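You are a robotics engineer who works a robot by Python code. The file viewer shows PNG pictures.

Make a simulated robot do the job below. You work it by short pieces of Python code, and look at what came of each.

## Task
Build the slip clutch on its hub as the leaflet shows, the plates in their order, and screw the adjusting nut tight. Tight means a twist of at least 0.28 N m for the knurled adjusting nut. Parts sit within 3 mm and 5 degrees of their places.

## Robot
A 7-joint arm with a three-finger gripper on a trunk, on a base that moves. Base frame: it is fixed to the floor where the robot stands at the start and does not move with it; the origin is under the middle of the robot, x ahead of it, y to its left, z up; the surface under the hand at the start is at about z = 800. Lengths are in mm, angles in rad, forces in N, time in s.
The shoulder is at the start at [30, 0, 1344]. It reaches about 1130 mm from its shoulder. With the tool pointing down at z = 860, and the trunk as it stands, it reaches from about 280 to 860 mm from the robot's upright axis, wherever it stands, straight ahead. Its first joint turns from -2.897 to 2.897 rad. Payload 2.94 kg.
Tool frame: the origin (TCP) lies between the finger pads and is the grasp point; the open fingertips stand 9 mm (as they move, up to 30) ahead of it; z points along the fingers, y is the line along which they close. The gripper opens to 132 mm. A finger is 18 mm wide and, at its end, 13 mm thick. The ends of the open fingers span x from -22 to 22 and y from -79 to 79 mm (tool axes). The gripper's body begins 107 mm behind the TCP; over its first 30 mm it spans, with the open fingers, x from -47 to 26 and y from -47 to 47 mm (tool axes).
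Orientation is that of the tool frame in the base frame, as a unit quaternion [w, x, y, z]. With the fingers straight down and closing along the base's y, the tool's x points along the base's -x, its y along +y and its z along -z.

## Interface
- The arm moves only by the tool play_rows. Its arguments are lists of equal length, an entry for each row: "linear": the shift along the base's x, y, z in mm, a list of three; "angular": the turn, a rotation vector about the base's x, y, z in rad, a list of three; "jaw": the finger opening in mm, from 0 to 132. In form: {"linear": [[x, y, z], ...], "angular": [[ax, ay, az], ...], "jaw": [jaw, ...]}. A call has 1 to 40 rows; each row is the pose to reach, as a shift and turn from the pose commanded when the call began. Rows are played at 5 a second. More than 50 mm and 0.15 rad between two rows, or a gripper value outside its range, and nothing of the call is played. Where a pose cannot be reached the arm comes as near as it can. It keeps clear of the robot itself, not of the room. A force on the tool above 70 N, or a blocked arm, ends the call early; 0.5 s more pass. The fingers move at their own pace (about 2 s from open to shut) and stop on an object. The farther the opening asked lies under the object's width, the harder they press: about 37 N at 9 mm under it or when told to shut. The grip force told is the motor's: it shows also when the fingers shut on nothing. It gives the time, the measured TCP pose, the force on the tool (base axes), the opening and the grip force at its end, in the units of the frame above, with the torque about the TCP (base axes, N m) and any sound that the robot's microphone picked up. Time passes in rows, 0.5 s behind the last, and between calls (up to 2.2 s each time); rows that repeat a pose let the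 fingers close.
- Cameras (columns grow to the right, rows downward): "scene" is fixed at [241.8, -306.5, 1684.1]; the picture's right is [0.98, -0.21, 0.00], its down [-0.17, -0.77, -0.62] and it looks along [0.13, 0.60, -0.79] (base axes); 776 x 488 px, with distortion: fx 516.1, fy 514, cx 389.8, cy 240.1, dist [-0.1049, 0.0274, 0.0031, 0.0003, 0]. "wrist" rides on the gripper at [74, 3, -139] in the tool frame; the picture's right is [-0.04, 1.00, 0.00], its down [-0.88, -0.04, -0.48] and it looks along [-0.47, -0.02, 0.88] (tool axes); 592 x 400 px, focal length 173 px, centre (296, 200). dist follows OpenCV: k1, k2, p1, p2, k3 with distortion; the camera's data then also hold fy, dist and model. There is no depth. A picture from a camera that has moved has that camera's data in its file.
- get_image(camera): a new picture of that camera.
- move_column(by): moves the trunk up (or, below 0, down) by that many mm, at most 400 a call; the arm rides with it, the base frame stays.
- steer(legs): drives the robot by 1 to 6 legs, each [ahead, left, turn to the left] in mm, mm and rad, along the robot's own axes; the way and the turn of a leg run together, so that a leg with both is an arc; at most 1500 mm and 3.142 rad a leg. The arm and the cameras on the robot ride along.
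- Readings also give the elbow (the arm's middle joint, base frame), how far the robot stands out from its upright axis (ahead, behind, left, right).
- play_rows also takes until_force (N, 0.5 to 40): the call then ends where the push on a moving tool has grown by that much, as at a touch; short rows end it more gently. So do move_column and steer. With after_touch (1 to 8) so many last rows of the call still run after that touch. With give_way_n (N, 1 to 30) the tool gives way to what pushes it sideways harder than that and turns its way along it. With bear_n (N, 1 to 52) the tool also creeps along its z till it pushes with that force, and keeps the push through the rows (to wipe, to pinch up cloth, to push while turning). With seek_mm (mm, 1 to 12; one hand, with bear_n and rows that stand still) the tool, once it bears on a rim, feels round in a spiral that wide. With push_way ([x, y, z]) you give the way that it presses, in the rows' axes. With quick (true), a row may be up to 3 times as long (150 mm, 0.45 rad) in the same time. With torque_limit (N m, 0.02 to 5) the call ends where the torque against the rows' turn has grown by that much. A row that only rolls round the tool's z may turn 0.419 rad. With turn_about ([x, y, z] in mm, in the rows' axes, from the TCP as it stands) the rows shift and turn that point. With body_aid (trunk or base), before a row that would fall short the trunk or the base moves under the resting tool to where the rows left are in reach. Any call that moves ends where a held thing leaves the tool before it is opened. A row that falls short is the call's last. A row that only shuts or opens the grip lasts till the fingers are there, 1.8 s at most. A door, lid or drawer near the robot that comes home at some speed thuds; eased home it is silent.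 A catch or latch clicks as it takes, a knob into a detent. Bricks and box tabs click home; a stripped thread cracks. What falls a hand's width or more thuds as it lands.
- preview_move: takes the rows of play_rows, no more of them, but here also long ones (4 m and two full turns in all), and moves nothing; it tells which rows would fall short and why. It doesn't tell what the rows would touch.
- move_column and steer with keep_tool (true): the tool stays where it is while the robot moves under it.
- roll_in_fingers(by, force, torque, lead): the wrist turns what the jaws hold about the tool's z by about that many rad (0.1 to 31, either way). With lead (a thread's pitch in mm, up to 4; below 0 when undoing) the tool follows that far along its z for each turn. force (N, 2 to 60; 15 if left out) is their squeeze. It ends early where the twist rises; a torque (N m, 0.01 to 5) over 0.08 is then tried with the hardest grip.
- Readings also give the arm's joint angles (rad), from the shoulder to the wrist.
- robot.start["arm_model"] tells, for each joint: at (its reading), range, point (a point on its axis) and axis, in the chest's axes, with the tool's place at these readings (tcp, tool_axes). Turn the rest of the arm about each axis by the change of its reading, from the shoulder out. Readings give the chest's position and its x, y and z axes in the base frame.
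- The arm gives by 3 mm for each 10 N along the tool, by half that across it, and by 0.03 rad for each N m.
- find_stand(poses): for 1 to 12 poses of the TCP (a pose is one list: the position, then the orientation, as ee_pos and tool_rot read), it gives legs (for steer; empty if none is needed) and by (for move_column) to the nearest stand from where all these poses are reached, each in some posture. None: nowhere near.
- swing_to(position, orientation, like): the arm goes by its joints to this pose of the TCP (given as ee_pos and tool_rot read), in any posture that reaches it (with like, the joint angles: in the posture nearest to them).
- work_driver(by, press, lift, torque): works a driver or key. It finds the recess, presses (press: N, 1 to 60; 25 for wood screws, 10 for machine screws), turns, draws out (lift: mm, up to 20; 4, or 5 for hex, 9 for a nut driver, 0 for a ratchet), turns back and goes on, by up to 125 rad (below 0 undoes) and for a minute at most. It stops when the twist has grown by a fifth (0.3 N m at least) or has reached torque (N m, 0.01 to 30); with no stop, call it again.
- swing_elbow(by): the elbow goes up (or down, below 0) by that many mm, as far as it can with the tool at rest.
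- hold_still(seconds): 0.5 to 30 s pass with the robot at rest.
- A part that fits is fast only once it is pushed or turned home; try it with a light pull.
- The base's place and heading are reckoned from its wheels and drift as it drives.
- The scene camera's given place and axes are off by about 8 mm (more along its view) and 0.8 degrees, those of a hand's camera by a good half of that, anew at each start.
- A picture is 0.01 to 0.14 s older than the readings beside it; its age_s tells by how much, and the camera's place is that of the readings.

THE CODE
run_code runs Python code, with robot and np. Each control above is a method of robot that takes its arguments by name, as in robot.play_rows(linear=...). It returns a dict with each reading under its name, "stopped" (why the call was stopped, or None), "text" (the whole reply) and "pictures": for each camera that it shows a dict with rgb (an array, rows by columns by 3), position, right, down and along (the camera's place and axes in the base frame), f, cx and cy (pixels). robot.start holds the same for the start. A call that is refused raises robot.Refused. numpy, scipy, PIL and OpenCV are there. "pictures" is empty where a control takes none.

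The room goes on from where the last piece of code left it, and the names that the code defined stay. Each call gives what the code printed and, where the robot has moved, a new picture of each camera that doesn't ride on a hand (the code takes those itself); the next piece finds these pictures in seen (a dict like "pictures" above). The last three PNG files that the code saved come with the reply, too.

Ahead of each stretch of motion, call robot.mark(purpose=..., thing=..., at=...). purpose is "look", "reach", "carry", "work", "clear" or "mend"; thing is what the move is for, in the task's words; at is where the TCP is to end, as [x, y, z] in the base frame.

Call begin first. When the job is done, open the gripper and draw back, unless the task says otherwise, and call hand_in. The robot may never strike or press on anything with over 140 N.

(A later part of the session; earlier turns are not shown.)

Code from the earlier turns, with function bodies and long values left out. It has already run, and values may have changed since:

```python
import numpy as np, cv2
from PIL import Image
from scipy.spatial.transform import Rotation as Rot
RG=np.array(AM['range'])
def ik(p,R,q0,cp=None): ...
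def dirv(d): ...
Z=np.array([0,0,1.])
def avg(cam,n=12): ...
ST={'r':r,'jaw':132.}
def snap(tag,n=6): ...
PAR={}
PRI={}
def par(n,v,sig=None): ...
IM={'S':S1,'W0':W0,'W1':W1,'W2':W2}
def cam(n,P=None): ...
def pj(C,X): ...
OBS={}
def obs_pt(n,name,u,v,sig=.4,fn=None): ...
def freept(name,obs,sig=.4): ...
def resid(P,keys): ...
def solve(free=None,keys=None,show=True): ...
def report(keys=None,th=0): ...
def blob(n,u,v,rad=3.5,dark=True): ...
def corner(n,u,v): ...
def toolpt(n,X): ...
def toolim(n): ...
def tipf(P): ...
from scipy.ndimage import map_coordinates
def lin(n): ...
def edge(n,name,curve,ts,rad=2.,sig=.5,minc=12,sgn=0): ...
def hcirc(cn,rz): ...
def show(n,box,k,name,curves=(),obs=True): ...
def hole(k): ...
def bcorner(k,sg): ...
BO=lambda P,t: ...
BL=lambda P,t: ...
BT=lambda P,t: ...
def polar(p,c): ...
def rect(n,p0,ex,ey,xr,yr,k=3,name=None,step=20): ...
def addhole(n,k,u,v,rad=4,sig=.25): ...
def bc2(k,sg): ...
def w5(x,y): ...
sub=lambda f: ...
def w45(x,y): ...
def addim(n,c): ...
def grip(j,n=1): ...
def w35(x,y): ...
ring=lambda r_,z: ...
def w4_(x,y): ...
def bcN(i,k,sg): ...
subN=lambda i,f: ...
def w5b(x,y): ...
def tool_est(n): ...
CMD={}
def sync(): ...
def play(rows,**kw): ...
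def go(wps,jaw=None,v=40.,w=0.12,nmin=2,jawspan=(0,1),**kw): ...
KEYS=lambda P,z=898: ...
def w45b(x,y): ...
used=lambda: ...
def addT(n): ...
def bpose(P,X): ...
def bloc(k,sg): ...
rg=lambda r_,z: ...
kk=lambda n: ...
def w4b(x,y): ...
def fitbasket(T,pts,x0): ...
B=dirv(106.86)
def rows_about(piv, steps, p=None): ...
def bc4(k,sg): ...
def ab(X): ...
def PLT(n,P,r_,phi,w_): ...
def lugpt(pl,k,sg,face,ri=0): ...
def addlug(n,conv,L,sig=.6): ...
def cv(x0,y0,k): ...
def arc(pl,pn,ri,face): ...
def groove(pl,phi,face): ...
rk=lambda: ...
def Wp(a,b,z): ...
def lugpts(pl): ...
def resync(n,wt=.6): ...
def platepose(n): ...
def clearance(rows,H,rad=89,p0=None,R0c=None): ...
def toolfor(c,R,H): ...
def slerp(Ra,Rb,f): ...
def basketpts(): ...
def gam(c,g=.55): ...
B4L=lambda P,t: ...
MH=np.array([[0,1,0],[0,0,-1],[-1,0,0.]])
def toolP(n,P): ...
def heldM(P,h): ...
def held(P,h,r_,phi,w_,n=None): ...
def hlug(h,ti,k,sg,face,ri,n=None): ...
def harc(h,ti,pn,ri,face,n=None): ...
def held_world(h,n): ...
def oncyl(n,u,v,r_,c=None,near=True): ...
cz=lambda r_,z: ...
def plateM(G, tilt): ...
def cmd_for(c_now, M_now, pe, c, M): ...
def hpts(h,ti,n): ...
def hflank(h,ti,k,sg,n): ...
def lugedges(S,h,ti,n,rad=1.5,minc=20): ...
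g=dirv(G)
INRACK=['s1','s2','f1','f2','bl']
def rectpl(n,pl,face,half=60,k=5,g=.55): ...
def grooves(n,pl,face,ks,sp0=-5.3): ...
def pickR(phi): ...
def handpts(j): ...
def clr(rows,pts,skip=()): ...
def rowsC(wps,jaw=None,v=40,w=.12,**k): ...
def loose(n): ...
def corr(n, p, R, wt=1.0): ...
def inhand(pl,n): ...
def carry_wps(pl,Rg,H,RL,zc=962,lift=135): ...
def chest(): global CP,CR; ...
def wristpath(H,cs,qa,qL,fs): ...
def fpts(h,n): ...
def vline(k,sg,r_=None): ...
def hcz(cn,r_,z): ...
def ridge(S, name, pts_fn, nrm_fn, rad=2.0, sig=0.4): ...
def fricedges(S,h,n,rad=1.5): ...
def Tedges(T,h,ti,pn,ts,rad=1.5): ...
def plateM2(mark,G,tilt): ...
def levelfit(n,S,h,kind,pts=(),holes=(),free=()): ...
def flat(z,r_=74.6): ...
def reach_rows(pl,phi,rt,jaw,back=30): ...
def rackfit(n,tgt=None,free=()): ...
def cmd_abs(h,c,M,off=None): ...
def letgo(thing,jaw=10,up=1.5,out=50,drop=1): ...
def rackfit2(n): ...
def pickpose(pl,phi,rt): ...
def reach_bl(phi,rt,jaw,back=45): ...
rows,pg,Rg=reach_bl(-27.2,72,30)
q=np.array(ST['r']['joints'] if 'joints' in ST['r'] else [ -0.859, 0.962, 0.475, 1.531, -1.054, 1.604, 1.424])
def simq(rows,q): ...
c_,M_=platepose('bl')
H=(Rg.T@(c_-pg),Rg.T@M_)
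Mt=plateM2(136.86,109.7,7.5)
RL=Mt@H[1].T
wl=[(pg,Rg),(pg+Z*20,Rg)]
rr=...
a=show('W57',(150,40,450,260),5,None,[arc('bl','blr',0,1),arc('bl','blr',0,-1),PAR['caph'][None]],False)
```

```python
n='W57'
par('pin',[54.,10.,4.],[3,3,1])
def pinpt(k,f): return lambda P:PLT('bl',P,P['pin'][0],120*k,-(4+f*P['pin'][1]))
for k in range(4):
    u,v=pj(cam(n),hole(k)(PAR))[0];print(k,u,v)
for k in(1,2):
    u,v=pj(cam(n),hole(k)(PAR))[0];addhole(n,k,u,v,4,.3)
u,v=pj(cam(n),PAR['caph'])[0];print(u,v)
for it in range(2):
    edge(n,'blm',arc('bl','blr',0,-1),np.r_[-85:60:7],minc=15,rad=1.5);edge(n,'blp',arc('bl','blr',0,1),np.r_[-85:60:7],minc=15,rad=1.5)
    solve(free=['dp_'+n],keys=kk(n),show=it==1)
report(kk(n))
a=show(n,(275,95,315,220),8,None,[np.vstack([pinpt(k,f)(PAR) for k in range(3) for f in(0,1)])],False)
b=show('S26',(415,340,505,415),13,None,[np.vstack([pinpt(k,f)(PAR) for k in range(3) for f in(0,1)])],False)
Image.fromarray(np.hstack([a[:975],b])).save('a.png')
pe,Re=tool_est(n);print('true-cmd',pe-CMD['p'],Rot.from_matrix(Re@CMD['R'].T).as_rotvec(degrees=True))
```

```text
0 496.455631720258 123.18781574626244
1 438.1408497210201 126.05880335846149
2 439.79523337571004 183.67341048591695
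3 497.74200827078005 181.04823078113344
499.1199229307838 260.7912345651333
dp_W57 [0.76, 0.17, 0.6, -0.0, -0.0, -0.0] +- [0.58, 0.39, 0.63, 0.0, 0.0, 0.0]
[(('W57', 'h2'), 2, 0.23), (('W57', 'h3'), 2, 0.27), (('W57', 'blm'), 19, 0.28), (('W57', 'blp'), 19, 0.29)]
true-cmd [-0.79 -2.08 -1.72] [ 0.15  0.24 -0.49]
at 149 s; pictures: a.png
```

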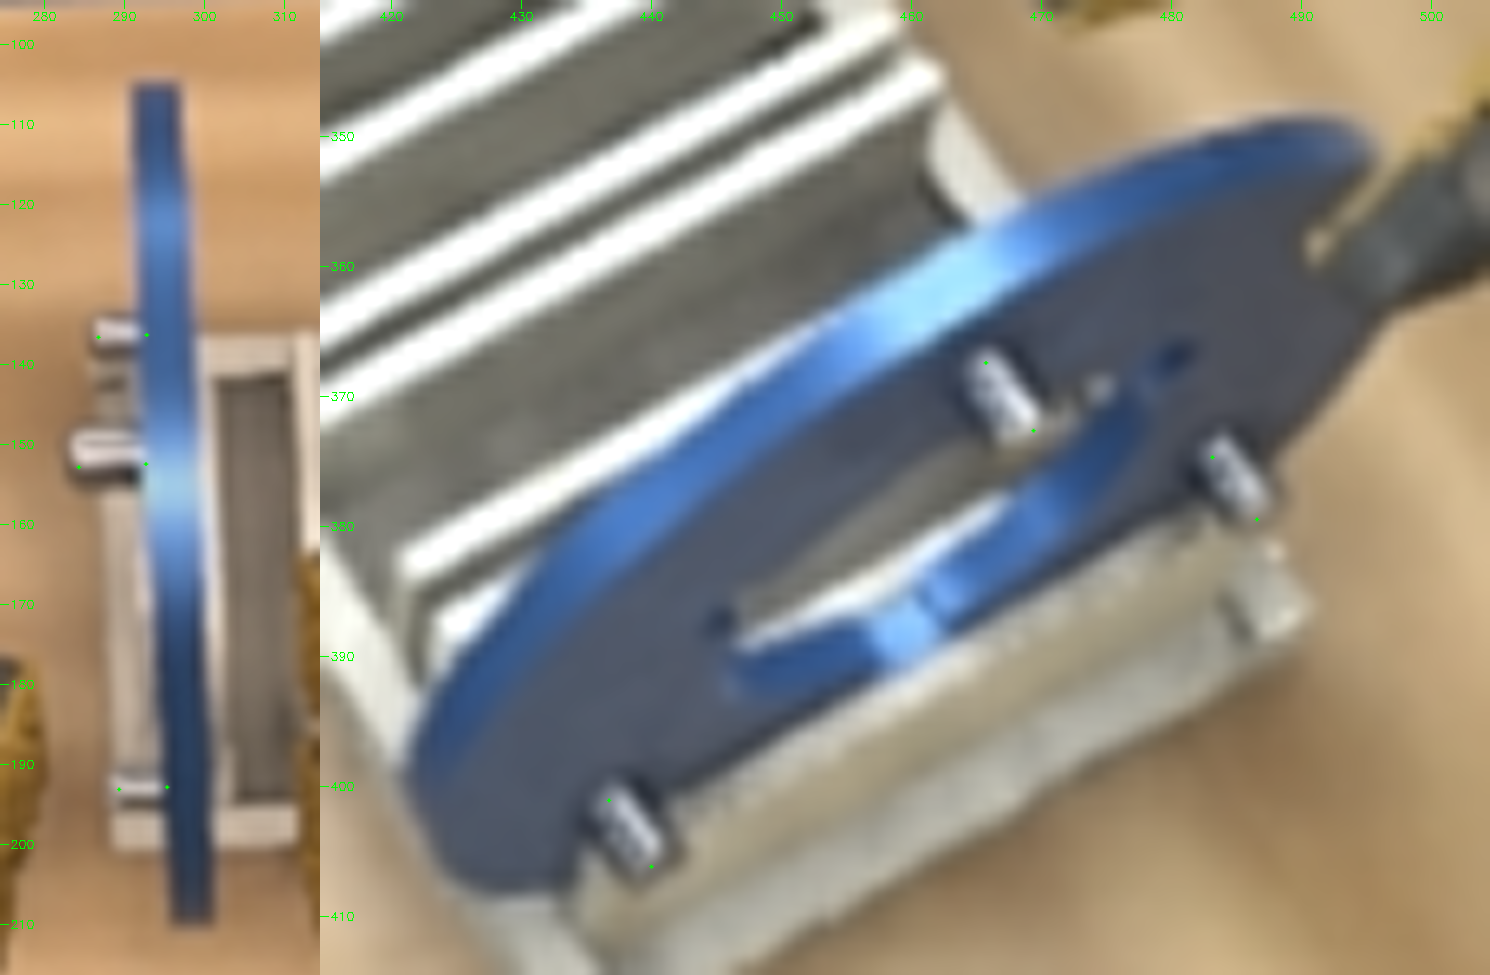

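```python
def rimends(n,v0,v1,curve):
    C=cam(n);t=np.arange(0,360,.5);uv=pj(C,curve(PAR,t));i0,i1=uv[:,1].argmin(),uv[:,1].argmax();print(uv[i0],uv[i1])
    OBS[(n,'blends')]=(n,lambda P:curve(P,t[[i0,i1]]),np.array([[uv[i0,0],v0],[uv[i1,0],v1]]),np.array([[0,1.],[0,1.]]),.3)
def vprof(n,u,v0,v1,w=1):
    g_=lin(n);vs=np.arange(v0,v1,.1);pr=np.mean([np.stack([map_coordinates(g_[...,ch],[vs,np.full(len(vs),u+o)],order=1) for ch in range(3)],1) for o in np.linspace(-w,w,5)],0)
    m=np.linalg.norm(pr[10:]-pr[:-10],axis=1);w_=np.clip(m-.7*m.max(),0,None);return (vs[5:-5]*w_).sum()/w_.sum()
v0,v1=vprof('W57',294,101,109),vprof('W57',298.5,206,214);print(v0,v1)
rimends('W57',v0,v1,arc('bl','blr',0,0))
obs_pt('W57','pin0',287.8,151.6,.5,pinpt(0,.5));obs_pt('W57','pin1',289.0,136.0,.7,pinpt(1,.6));obs_pt('W57','pin2',292,192.9,.7,pinpt(2,.55))
for k,(u,v) in enumerate([(467.3,369.7),(438.4,403.3),(484.7,376.3)]): obs_pt('S26','pin%d'%k,u,v,.5,pinpt(k,.5))
edge('S26','blm',arc('bl','blr',0,-1),np.r_[-110:-70:6,-15:110:7],minc=12,rad=1.5);edge('S26','blp',arc('bl','blr',0,1),np.r_[-30:70:7],minc=12,rad=1.5)
ks=[k for k in OBS if k[1].startswith('bl') or k[1].startswith('pin')]+[('W57','h2'),('W57','h3')]
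print(PAR['bl'],PRI['bl']);solve(free=['dp_W57','bl','pin','blr'],keys=ks);report(ks)
pe,Re=tool_est('W57');print('true-cmd',pe-CMD['p'],Rot.from_matrix(Re@CMD['R'].T).as_rotvec(degrees=True))
```

```text
104.89280755828813 210.3491016547741
[293.9  105.12] [298.58 210.76]
[  13.89 -322.31  882.04   -0.04   -0.04   -0.02] (array([  15., -323.,  881.,    0.,    0.,    0.]), array([10. , 10. , 10. ,  3. ,  0.7,  0.7]))
dp_W57 [1.0, 0.08, 0.45, 0.0, -0.0, -0.0] +- [0.53, 0.39, 0.53, 0.0, 0.0, 0.0]
bl [13.79, -322.29, 882.03, 0.52, 0.07, -0.03] +- [0.14, 0.12, 0.19, 0.45, 0.11, 0.08]
pin [54.2, 9.87, 4.0] +- [0.56, 0.74, 1.0]
blr [74.12, 31.5, 55.0] +- [0.15, 2.0, 5.0]
[(('W2', 'bl'), 19, 0.18), (('W1', 'bl'), 20, 0.19), (('S', 'bl'), 19, 0.15), (('S2', 'bl'), 19, 0.1), (('S', 'blo'), 17, 0.54), (('S', 'blm'), 13, 0.14), (('W13', 'blm'), 3, 0.09), (('W2', 'blm'), 6, 0.06), (('W1', 'blm'), 12, 0.23), (('W0', 'blm'), 10, 0.44), (('W18', 'blm'), 18, 0.25), (('W18', 'blo'), 5, 0.17), (('W19', 'blm'), 17, 0.29), (('W19', 'blo'), 2, 0.24), (('W34', 'blm'), 21, 0.19), (('W34', 'blo'), 5, 0.19), (('W35', 'blm'), 21, 0.16), (('W35', 'blo'), 5, 0.16), (('W42', 'blm'), 15, 0.17), (('W43', 'blm'), 15, 0.15), (('W48', 'blm'), 17, 0.43), (('W48', 'blo'), 5, 0.4), (('W49', 'blm'), 15, 0.17), (('W49', 'blo'), 5, 0.22), (('W57', 'blm'), 19, 0.29), (('W57', 'blp'), 19, 0.27), (('W57', 'blends'), 2, 0.09), (('W57', 'pin0'), 2, 0.52), (('W57', 'pin1'), 2, 0.36), (('W57', 'pin2'), 2, 0.13), (('S26', 'pin0'), 2, 0.31), (('S26', 'pin1'), 2, 0.25), (('S26', 'pin2'), 2, 0.39), (('S26', 'blm'), 17, 0.35), (('S26', 'blp'), 14, 0.47), (('W57', 'h2'), 2, 0.29), (('W57', 'h3'), 2, 0.26)]
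true-cmd [-0.56 -2.07 -1.87] [ 0.18  0.24 -0.46]
at 149 s; pictures: none, as the robot has not moved
```

```python
pg,Rg=pickpose('bl',-26.8,72)
pc,Rc=corr('W57',pg,Rg,.6)
robot.mark(purpose='reach',thing='blue pressure plate',at=pg.tolist())
r=go([(pc,Rc)],jaw=24,v=18)
n='W58';addim(n,snap(n));loose(n)
for k in(1,2):
    u,v=pj(cam(n),hole(k)(PAR))[0];addhole(n,k,u,v,4,.3)
for it in range(2):
    edge(n,'blm',arc('bl','blr',0,-1),np.r_[-85:60:7],minc=15,rad=1.5);edge(n,'blp',arc('bl','blr',0,1),np.r_[-85:60:7],minc=15,rad=1.5)
    solve(free=['dp_'+n],keys=kk(n),show=it==1)
report(kk(n))
pe,Re=tool_est(n);print('true-cmd',pe-CMD['p'],'true-target',Rg.T@(pe-pg),Rot.from_matrix(Rg.T@Re).as_rotvec(degrees=True))
show(n,(240,70,500,240),6,'a.png',[np.vstack([pinpt(k,f)(PAR) for k in range(3) for f in(0,1)]),arc('bl','blr',0,1),arc('bl','blr',0,-1)],False);
```

```text
t 152.7 p [456.8, 0.7, 946.1] F [0.4, -0.1, 0.1] T [0.01, 0.02, 0.01] w 24.2 g 0.8 q [0.295, 0.946, 0.133, 1.143, -0.257, 1.316, -0.473] stop None
   ["joints allow a turn about the tool's z of: [3.491, -2.443]"]
   meas-cmd [-0.08  0.77 -1.32] [ 0.27 -0.1  -0.26]
dp_W58 [0.86, -0.53, 0.94, -0.0, -0.0, 0.0] +- [0.56, 0.32, 0.57, 0.0, 0.0, 0.0]
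[(('W58', 'h2'), 2, 0.15), (('W58', 'h3'), 2, 0.11), (('W58', 'blm'), 21, 0.35), (('W58', 'blp'), 21, 0.24)]
true-cmd [ 0.31 -0.45 -0.94] true-target [-0.68  0.57 -0.54] [ 0.06 -0.3  -0.04]
at 153 s; pictures: scene, a.png
```

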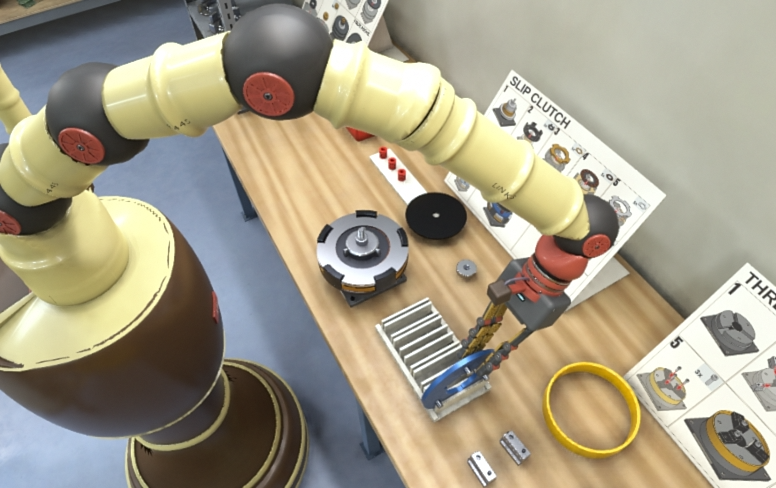

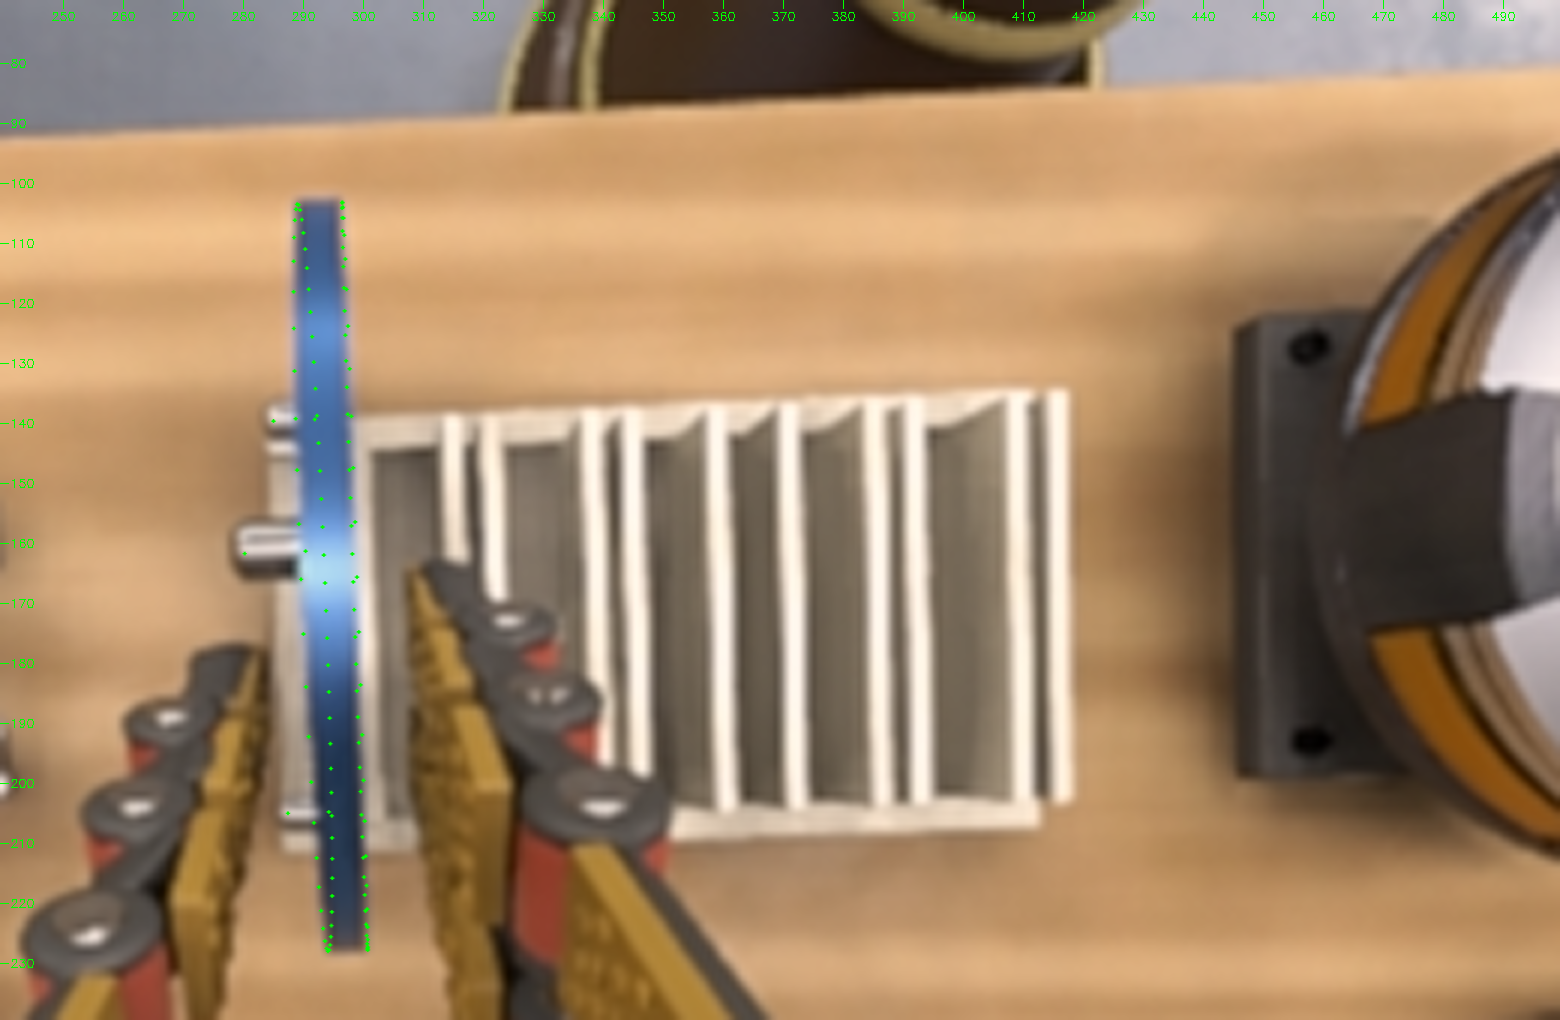

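```python
r=grip(0)
n='W59';addim(n,snap(n));loose(n)
for k in(1,2):
    u,v=pj(cam(n),hole(k)(PAR))[0];addhole(n,k,u,v,4,.3)
v0,v1=vprof(n,292.5,99,107),vprof(n,297,224,232);print(v0,v1);rimends(n,v0,v1,arc('bl','blr',0,0))
solve(free=['dp_'+n],keys=kk(n));report(kk(n))
Hb=inhand('bl',n)
show(n,(240,70,500,240),6,'a.png',[np.vstack([pinpt(k,f)(PAR) for k in range(3) for f in(0,1)]),arc('bl','blr',0,1),arc('bl','blr',0,-1)],False);
INRACK.remove('bl')
c_=Wp(*PAR['bl'][:3]);Hc=(CMD['R'].T@(c_-CMD['p']),Hb[1])
RL=plateM2(136.86,109.7,4.5)@Hb[1].T
wl=[(CMD['p']+Z*8,CMD['R'])]
for phi,dz in[(-19,38),(-8,75)]:
    R_=pickR(phi);wl.append((toolfor(c_+Z*dz,R_,Hb),R_))
for f,fb,z in[(.14,.88,992),(.45,.6,1003),(.75,.27,990),(.97,0.03,966),(1,0,945),(1,0,923)]:
    R_=slerp(pickR(0),RL,f);wl.append((toolfor(Wp(PAR['bl'][0]*fb,PAR['bl'][1]*fb,z),R_,Hb),R_))
rows=rowsC(wl,0,v=34,w=.1);print(len(rows['jaw']),clearance(rows,Hb,75),clr(rows,handpts(8)))
pp=np.array([np.r_[74.3*dirv(a)[:2],-4] for a in range(0,360,10)])@Hb[1].T+Hb[0];print(clr(rows,pp))
print(robot.preview_move(**rows)['text'])
```

```text
t 154.4 p [456.7, 0.5, 946.3] F [0.3, -1.0, 2.4] T [-0.08, 0.0, 0.01] w 7.9 g 36.7 q [0.295, 0.946, 0.133, 1.143, -0.258, 1.316, -0.473] stop None
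   ['mean force: [0.1, -0.12, 0.25]', "joints allow a turn about the tool's z of: [3.491, -2.443]"]
   meas-cmd [-0.18  0.57 -1.12] [ 0.27 -0.1  -0.26]
103.06259006883624 228.26502588773764
[291.9  103.81] [296.95 228.82]
dp_W59 [0.57, -0.05, -0.05, 0.0, -0.0, 0.0] +- [0.52, 0.7, 0.5, 0.0, 0.0, 0.0]
[(('W59', 'h2'), 2, 0.25), (('W59', 'h3'), 2, 0.13), (('W59', 'blends'), 2, 0.09)]
in hand [ 1.12 -0.97 71.61] [ -0.09 -27.07   0.03]
22 [316, 316, 316, 316, 316, 302, 284, 266, 246, 225, 203, 182, 159, 135, 111, 89, 70, 56, 47, 42, 38, 39] [108, 122, 143, 166, 187, 204, 215, 199, 183, 167, 154, 142, 130, 108, 84, 63, 49, 37, 30, 29, 7, 4]
[6, 19, 37, 56, 74, 91, 106, 113, 117, 121, 126, 133, 135, 120, 104, 86, 72, 63, 62, 51, 30, 18]
every row is in reach
at 154 s; pictures: scene, a.png
```

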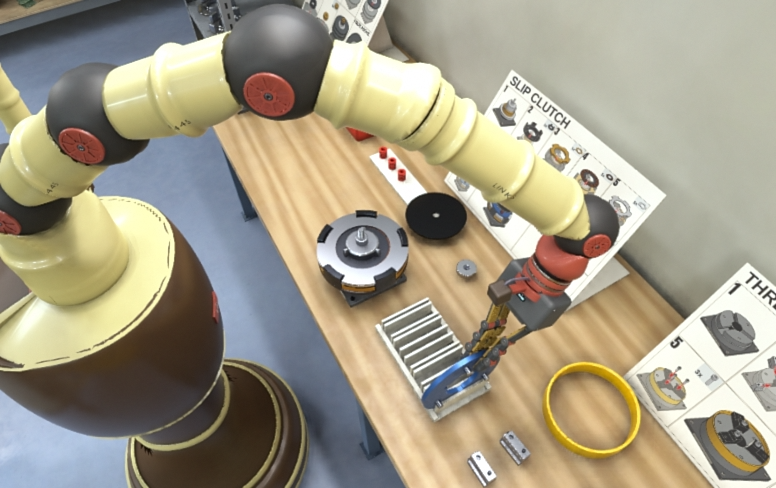

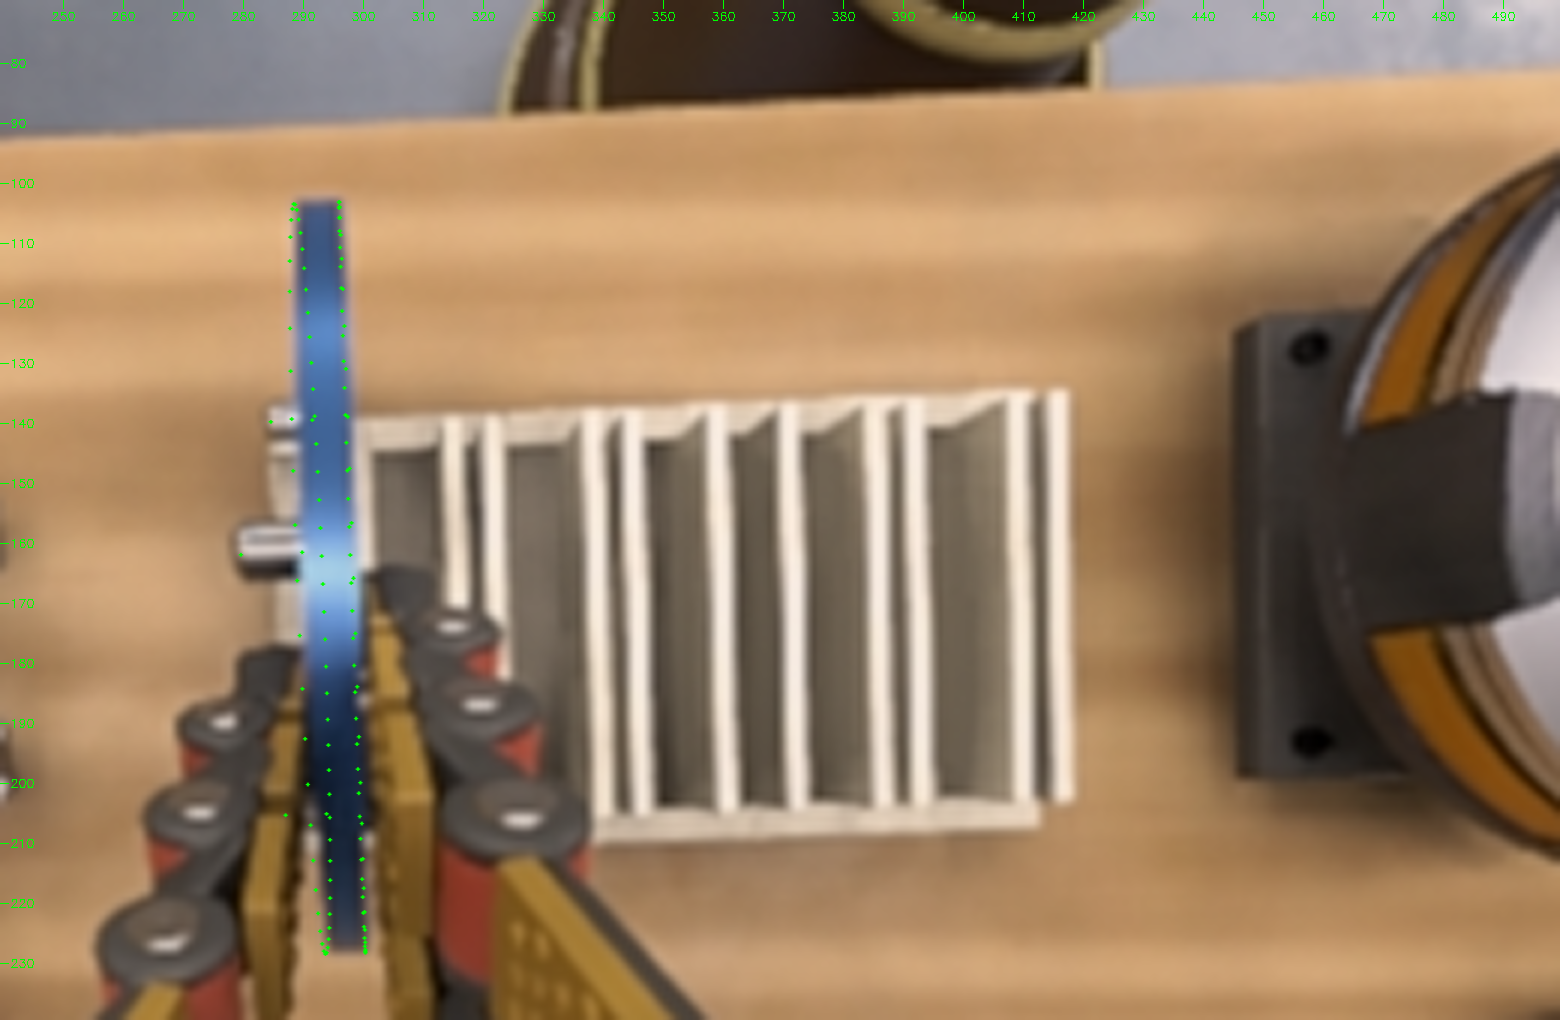

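```python
robot.mark(purpose='carry',thing='blue pressure plate',at=(wl[-1][0]-Z*17).tolist())
r=play(rows)
addim('W60',snap('W60'));loose('W60');addim('S27',avg('scene',8))
par('Hbl',np.r_[Hb[0][0],1,Hb[0][2],Rot.from_matrix(Hb[1]@MH.T).as_rotvec(degrees=True)],[3,1.5,3,2,4,1])
def hb(r_,w_,n): return lambda P,t:held(P,'Hbl',r_,t,w_,n)
def hpin(k,f,n): return lambda P:held(P,'Hbl',P['pin'][0],120*k,4+f*P['pin'][1],n)
n='W60';cvs=[hb(74.1,4,n),hb(32.5,4,n),np.vstack([hpin(k,f,n)(PAR) for k in range(3) for f in(0,1)])]
Image.fromarray(np.hstack([show('W60',(240,80,400,240),6,None,cvs+[hb(74.1,-4,n)],False),show('S27',(305,180,425,300),8,None,cvs,False)])).save('b.png')
```

```text
t 159.4 p [295.7, 364.4, 926.2] F [-0.7, -0.3, -8.4] T [0.57, 0.23, -0.01] w 7.9 g 36.6 q [-0.787, 0.759, 0.731, 1.45, -1.121, 1.559, 1.395] stop None
   ["joints allow a turn about the tool's z of: [1.571, -4.363]"]
   meas-cmd [ 0.05  3.   -1.33] [1.04 0.4  0.11]
at 159 s; pictures: scene, b.png
```

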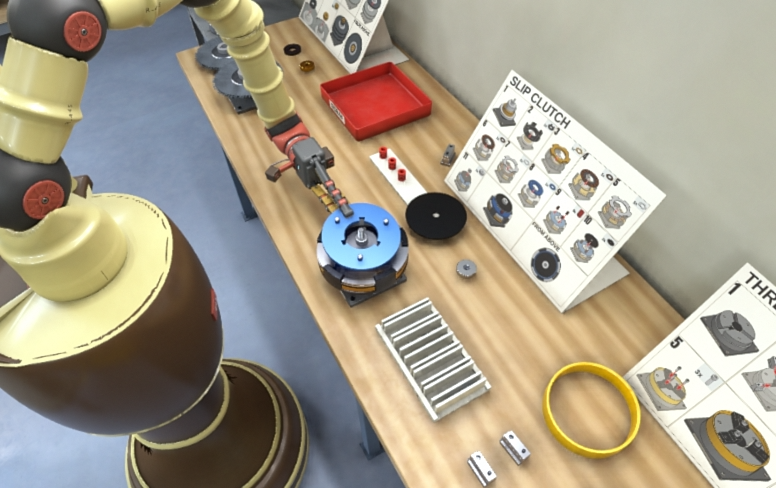

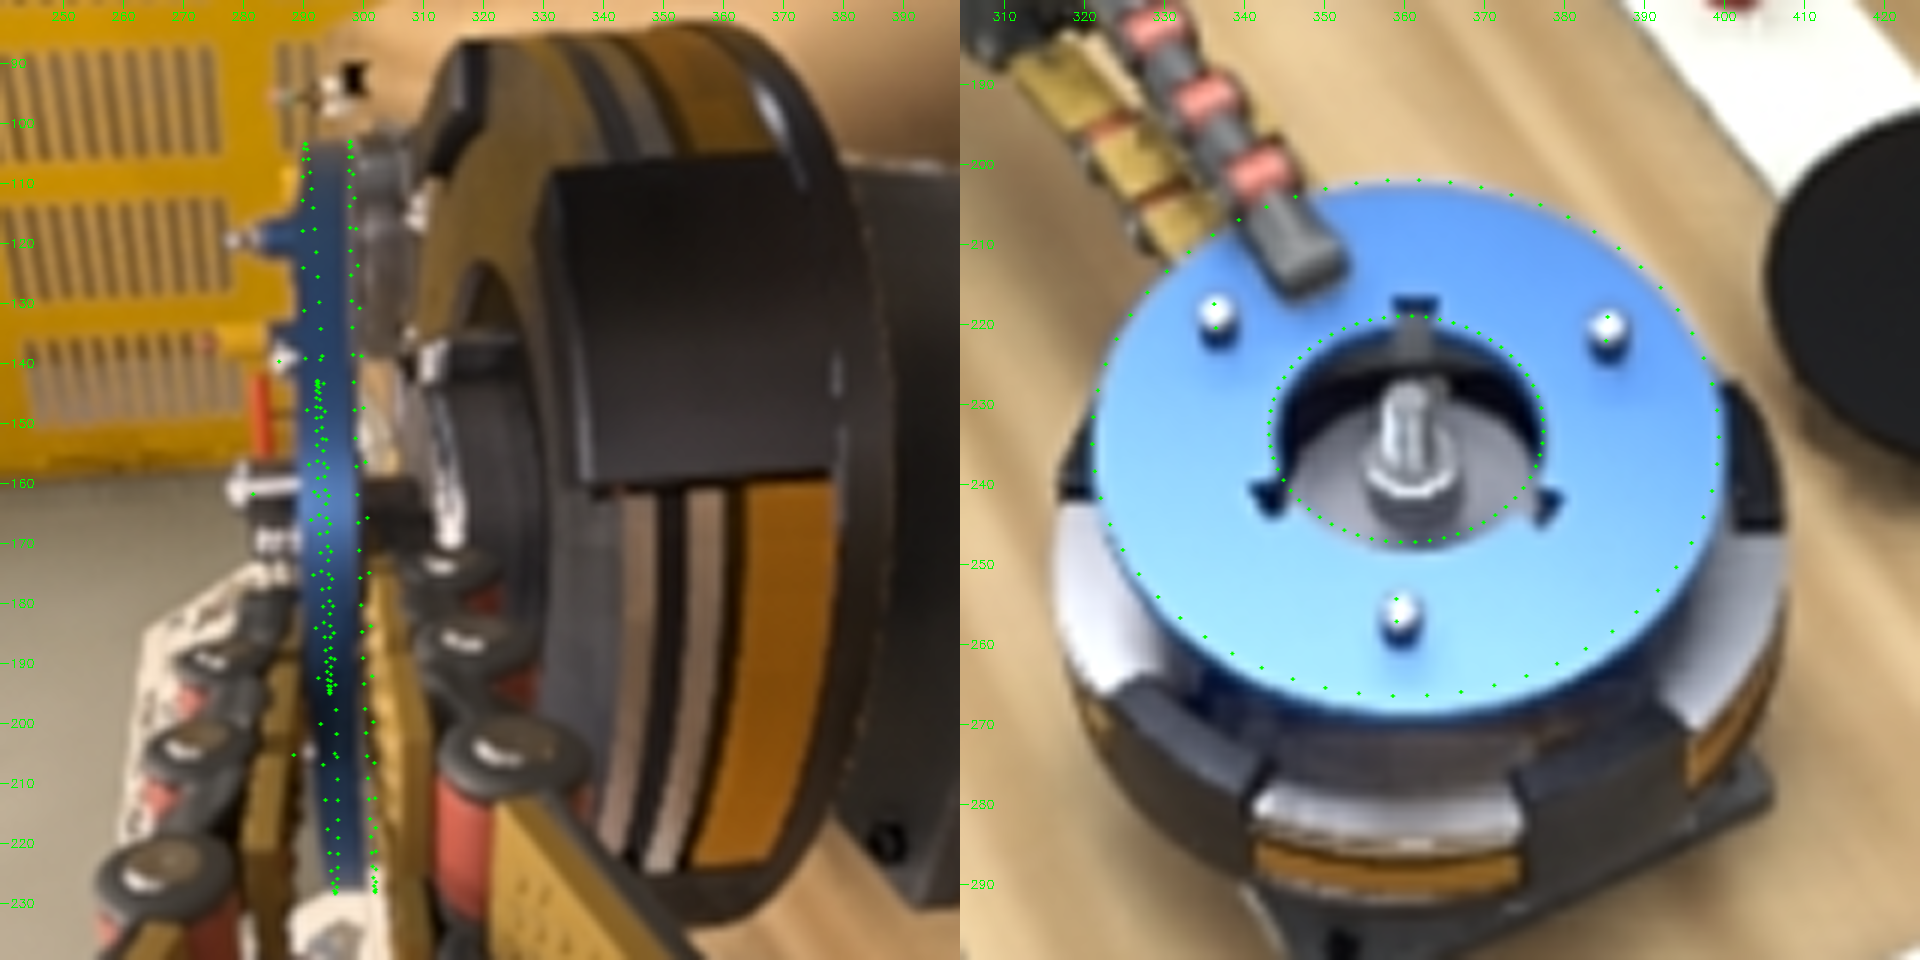

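```python
par('bnt',[5.5,38.5],[1.5,1.5])  # notch half width, depth radius
def hnotch(h,k,s_,n):
    def f(P,ts):
        ts=np.array(ts,float);return np.vstack([held(P,h,np.hypot(t,P['bnt'][0]),60+120*k+s_*np.degrees(np.arctan2(P['bnt'][0],t)),4,n) for t in ts])
    return f
def hnend(h,k,n):
    def f(P,ts):
        return np.vstack([held(P,h,np.hypot(t,P['bnt'][1]),60+120*k+np.degrees(np.arctan2(t,P['bnt'][1])),4,n) for t in np.array(ts,float)])
    return f
def blueedges(S,h,n,rad=1.5):
    edge(S,h+'o',harc(h,3,'blr',0,1,n),np.r_[10:300:10],rad=rad,minc=15)
    edge(S,h+'i',harc(h,3,'blr',1,1,n),[120*k+d for k in range(3) for d in(-42,-30,-15,0,15,30,42)],rad=rad,minc=15)
    for k in range(3):
        edge(S,h+'e%d'%k,hnend(h,k,n),[-2,0,2],rad=1.3,minc=15)
        for s_ in(1,-1): edge(S,h+'f%d%d'%(k,s_),hnotch(h,k,s_,n),[34.5,35.5],rad=1.3,minc=15)
    edge(n,h+'t',harc(h,3,'blr',0,1,n),[-8,0,8,24,32,40,48,56],rad=rad,minc=10);edge(n,h+'b',harc(h,3,'blr',0,-1,n),[0,8,16,24,32,40,48,56],rad=rad,minc=10)
n='W60'
print([np.round(pj(cam(n),hole(k)(PAR))[0],1) for k in range(4)],[(k,s_,np.round(pj(cam(n),bc4(k,s_)(PAR))[0],1)) for k in range(5) for s_ in(1,-1)])
show(n,(260,80,440,240),9,'a.png',[basketpts(),np.vstack([hole(k)(PAR) for k in range(4)]),KEYS(PAR,900),flat(901,30),flat(913,10.5)],False);
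```

```text
[array([416.8, 125.8]), array([364.5, 114. ]), array([354. , 181.8]), array([387.8, 219.4])] [(0, 1, array([333.9, 225.6])), (0, -1, array([325.7, 236.2])), (1, 1, array([332.9, 107.6])), (1, -1, array([339.4, 158.7])), (2, 1, array([310.6, 100.8])), (2, -1, array([317.3,  85.6])), (3, 1, array([306.7, 163.4])), (3, -1, array([306.5, 138. ])), (4, 1, array([315.1, 219.8])), (4, -1, array([310.5, 199.7]))]
at 159 s; pictures: a.png
```

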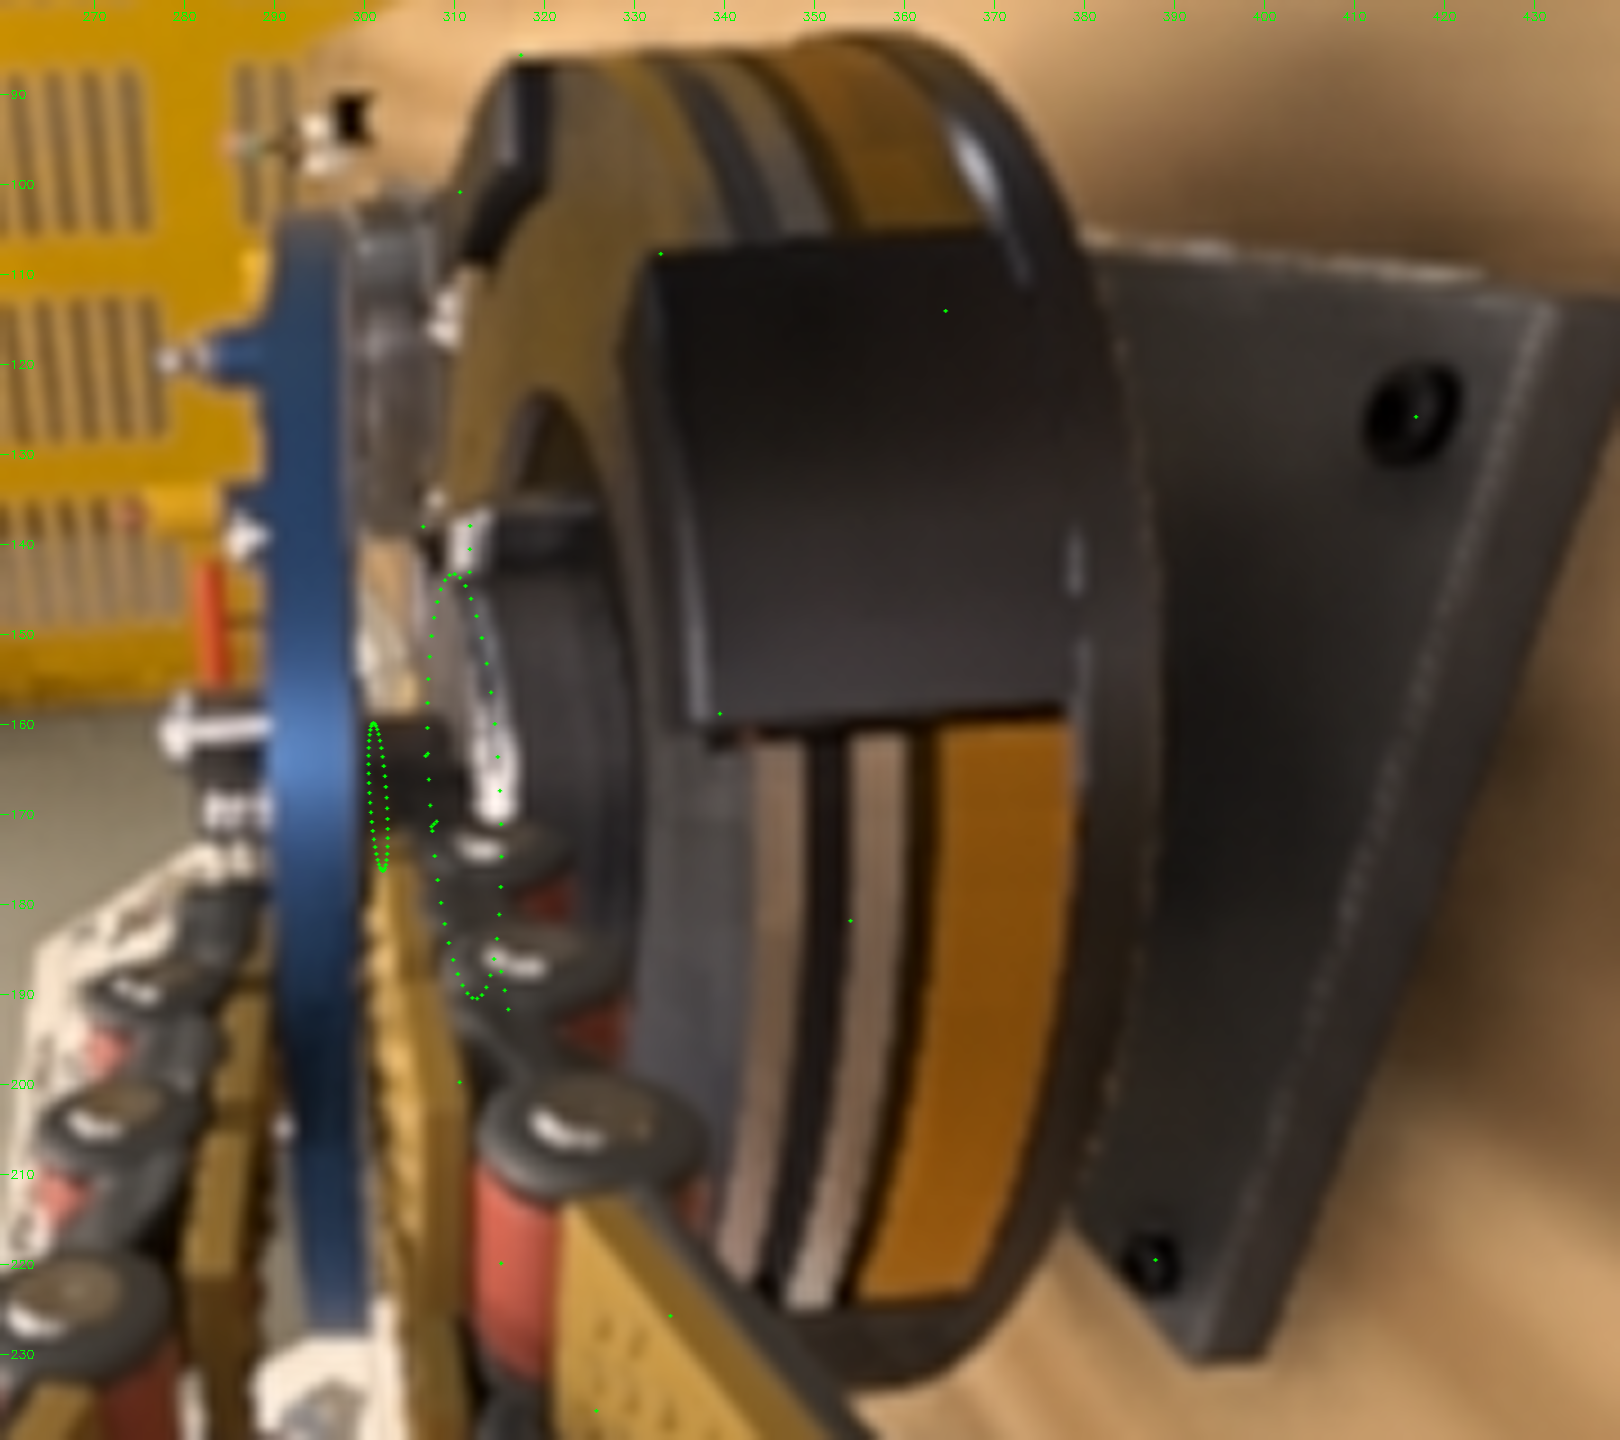

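```python
n='W60';PAR['blr'][1]=32.;PAR['Hbl'][1]=1.;PAR['Hbl'][3]-=1
def bluefit(n,S,first=False,pts=()):
    v0,v1=vprof(n,294,99,107),vprof(n,296.5,224,232);rimends(n,v0,v1,harc('Hbl',3,'blr',0,0,n))
    obs_pt(n,'Hblp0',283.6,161.0,.5,hpin(0,.5,n))
    return levelfit(n,S,'Hbl','b',pts,holes=[(0,8),(3,5)],free=['Hbl']+(['blr','bnt'] if first else []))
cn,Mn,pe=bluefit('W60','S27',True,[(1,1,(332.3,108.3)),(1,-1,(338.6,159.4))])
print(PAR['blr'],PAR['bnt'])
cvs=[harc('Hbl',3,'blr',0,1,n),harc('Hbl',3,'blr',1,1,n),np.vstack([hpin(k,f,n)(PAR) for k in range(3) for f in(0,1)])]
Image.fromarray(np.hstack([show('W60',(260,80,340,240),7,None,cvs[2:]+[hb(74.1,4,n),hb(74.1,-4,n)],True),show('S27',(315,195,405,275),14,None,cvs,True)])).save('b.png')
```

```text
[293.76 103.11] [298.2  228.28]
dp_W60 [0.06, -0.67, -0.57, 0.0, 0.0, 0.0] +- [0.46, 0.51, 0.48, 0.0, 0.0, 0.0]
Hbl [1.52, 1.14, 73.27, -1.68, -27.13, 0.37] +- [0.27, 0.55, 0.54, 0.42, 0.42, 0.33]
blr [75.21, 31.84, 55.0] +- [0.19, 0.23, 5.0]
bnt [4.91, 40.22] +- [0.3, 0.34]
[(('W60', 'blends'), 2, 0.42), (('W60', 'Hblp0'), 2, 1.39), (('W60', 'c11'), 2, 0.29), (('W60', 'c1-1'), 2, 0.19), (('W60', 'h1'), 2, 0.14), (('W60', 'h4'), 2, 0.22), (('W60', 'Hblt'), 7, 0.51), (('W60', 'Hblb'), 7, 0.85), (('S27', 'Hblo'), 29, 0.29), (('S27', 'Hbli'), 21, 0.14), (('S27', 'Hble0'), 3, 0.02), (('S27', 'Hblf01'), 2, 0.23), (('S27', 'Hblf11'), 2, 0.23), (('S27', 'Hblf1-1'), 2, 0.29), (('S27', 'Hble2'), 3, 0.17), (('S27', 'Hblf21'), 2, 0.22), (('S27', 'Hblf2-1'), 2, 0.12), (('S27', 'Hblf0-1'), 2, 0.2), (('S27', 'Hble1'), 3, 0.06)]
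centre rel hub [ -0.33   1.21 918.54] mark az 137.31 up a,b (deg) [ 0.38 -7.29]
true-cmd [-0.98  2.15 -0.68]
[75.21 31.84 55.  ] [ 4.91 40.22]
at 159 s; pictures: b.png
```

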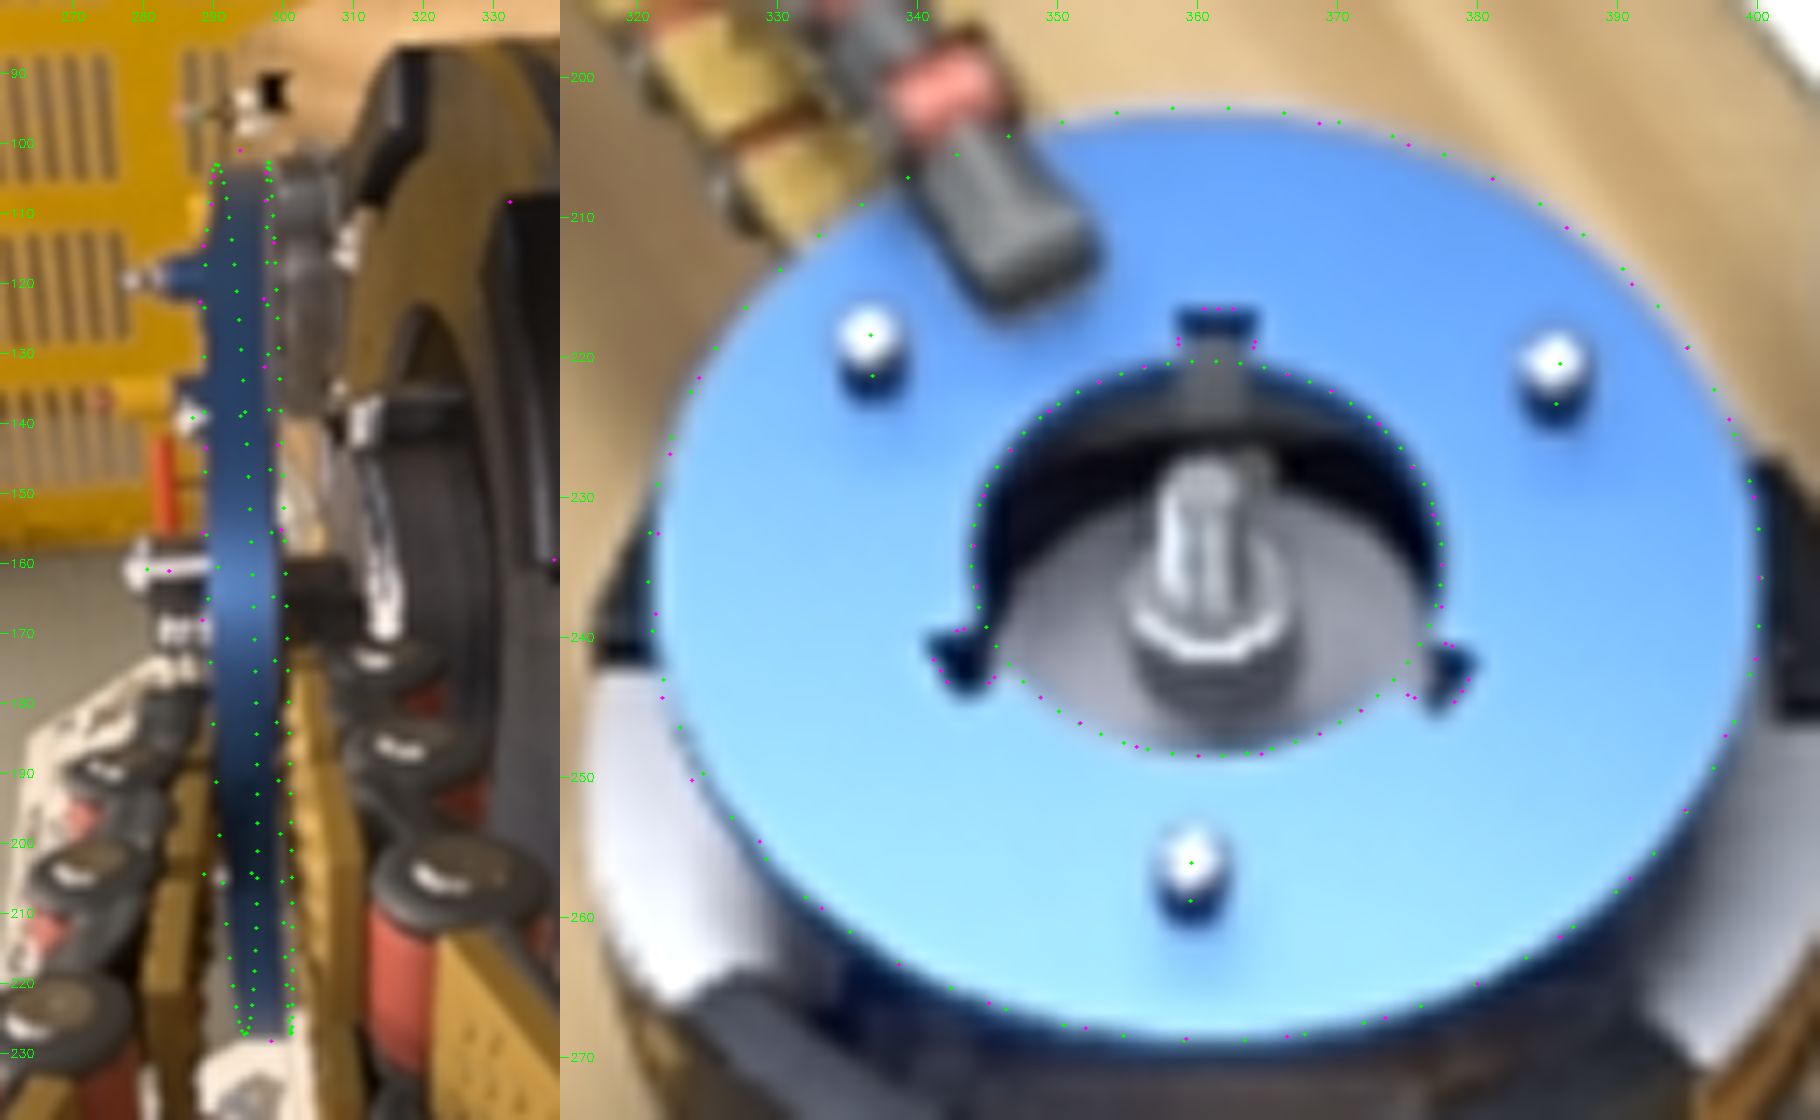

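```python
par('blrS',[75.2,31.85],[1,1]);PAR['blr'][:2]=[74.12,32.4]
def blueedges(S,h,n,rad=1.5):
    edge(S,h+'o',harc(h,3,'blrS',0,1,n),np.r_[10:300:10],rad=rad,minc=15)
    edge(S,h+'i',harc(h,3,'blrS',1,1,n),[120*k+d for k in range(3) for d in(-42,-30,-15,0,15,30,42)],rad=rad,minc=15)
    for k in range(3):
        edge(S,h+'e%d'%k,hnend(h,k,n),[-2,0,2],rad=1.3,minc=15)
        for s_ in(1,-1): edge(S,h+'f%d%d'%(k,s_),hnotch(h,k,s_,n),[34.5,35.5],rad=1.3,minc=15)
    edge(n,h+'t',harc(h,3,'blr',0,1,n),[-4,4,8,12,24,28,32,40,48],rad=rad,minc=10);edge(n,h+'b',harc(h,3,'blr',0,-1,n),[-8,-4,0,4,8,12,16],rad=rad,minc=10)
def bluefit(n,S,first=False,pts=(),ends=None):
    v0,v1=(vprof(n,294,101.5,107),vprof(n,296.5,224,232)) if ends is None else ends;print(v0,v1);rimends(n,v0,v1,harc('Hbl',3,'blr',0,0,n))
    obs_pt(n,'Hblp0',284.0,161.0,.8,hpin(0,.55,n))
    return levelfit(n,S,'Hbl','b',pts,holes=[(0,8),(3,5)],free=['Hbl']+(['blrS','bnt'] if first else []))
PAR['Hbl'][1]=.3
cn,Mn,pe=bluefit('W60','S27',True,[(1,1,(332.3,108.3)),(1,-1,(338.6,159.4))],ends=(103.4,228.3))
for k in('Hblt','Hblb'):
    o=OBS[('W60',k)];print(k,np.round(o[2],1).tolist(),np.round(resid(PAR,[('W60',k)])[0]*.5,2))
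Image.fromarray(np.hstack([show('W60',(260,80,340,240),7,None,cvs[2:]+[hb(74.1,4,n),hb(74.1,-4,n)],True),show('S27',(315,195,405,275),14,None,cvs,True)])).save('b.png')
```

```text
103.4 228.3
[293.33 102.73] [297.03 227.21]
dp_W60 [0.14, -0.83, -0.55, 0.0, 0.0, -0.0] +- [0.44, 0.48, 0.48, 0.0, 0.0, 0.0]
Hbl [0.82, 1.76, 72.53, -1.81, -27.73, -0.2] +- [0.22, 0.55, 0.54, 0.42, 0.46, 0.34]
blrS [75.19, 31.91] +- [0.23, 0.23]
bnt [4.91, 40.3] +- [0.3, 0.34]
[(('W60', 'blends'), 2, 0.22), (('W60', 'Hblp0'), 2, 1.0), (('W60', 'c11'), 2, 0.19), (('W60', 'c1-1'), 2, 0.11), (('W60', 'h1'), 2, 0.02), (('W60', 'h4'), 2, 0.28), (('W60', 'Hblt'), 8, 0.46), (('W60', 'Hblb'), 7, 0.7), (('S27', 'Hblo'), 29, 0.3), (('S27', 'Hbli'), 21, 0.13), (('S27', 'Hble0'), 3, 0.07), (('S27', 'Hblf01'), 2, 0.31), (('S27', 'Hblf11'), 2, 0.11), (('S27', 'Hblf1-1'), 2, 0.14), (('S27', 'Hble2'), 3, 0.17), (('S27', 'Hblf21'), 2, 0.11), (('S27', 'Hblf2-1'), 2, 0.24), (('S27', 'Hblf0-1'), 2, 0.14), (('S27', 'Hble1'), 3, 0.08)]
centre rel hub [ -0.03   1.72 917.85] mark az 137.82 up a,b (deg) [ 0.86 -7.33]
true-cmd [-1.1   1.77 -0.72]
Hblt [[289.0, 162.1], [288.7, 150.0], [289.0, 144.1], [288.8, 138.5], [288.1, 123.7], [288.0, 115.9], [289.5, 110.1], [289.7, 106.2]] [-0.47 -0.33  0.02 -0.06 -0.6  -0.91  0.38  0.2 ]
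Hblb [[299.2, 167.8], [299.0, 161.7], [299.7, 155.5], [299.3, 149.5], [299.2, 143.7], [297.9, 138.1], [297.2, 132.8]] [ 0.15  0.22  1.1   0.86  0.94 -0.19 -0.71]
at 159 s; pictures: b.png
```

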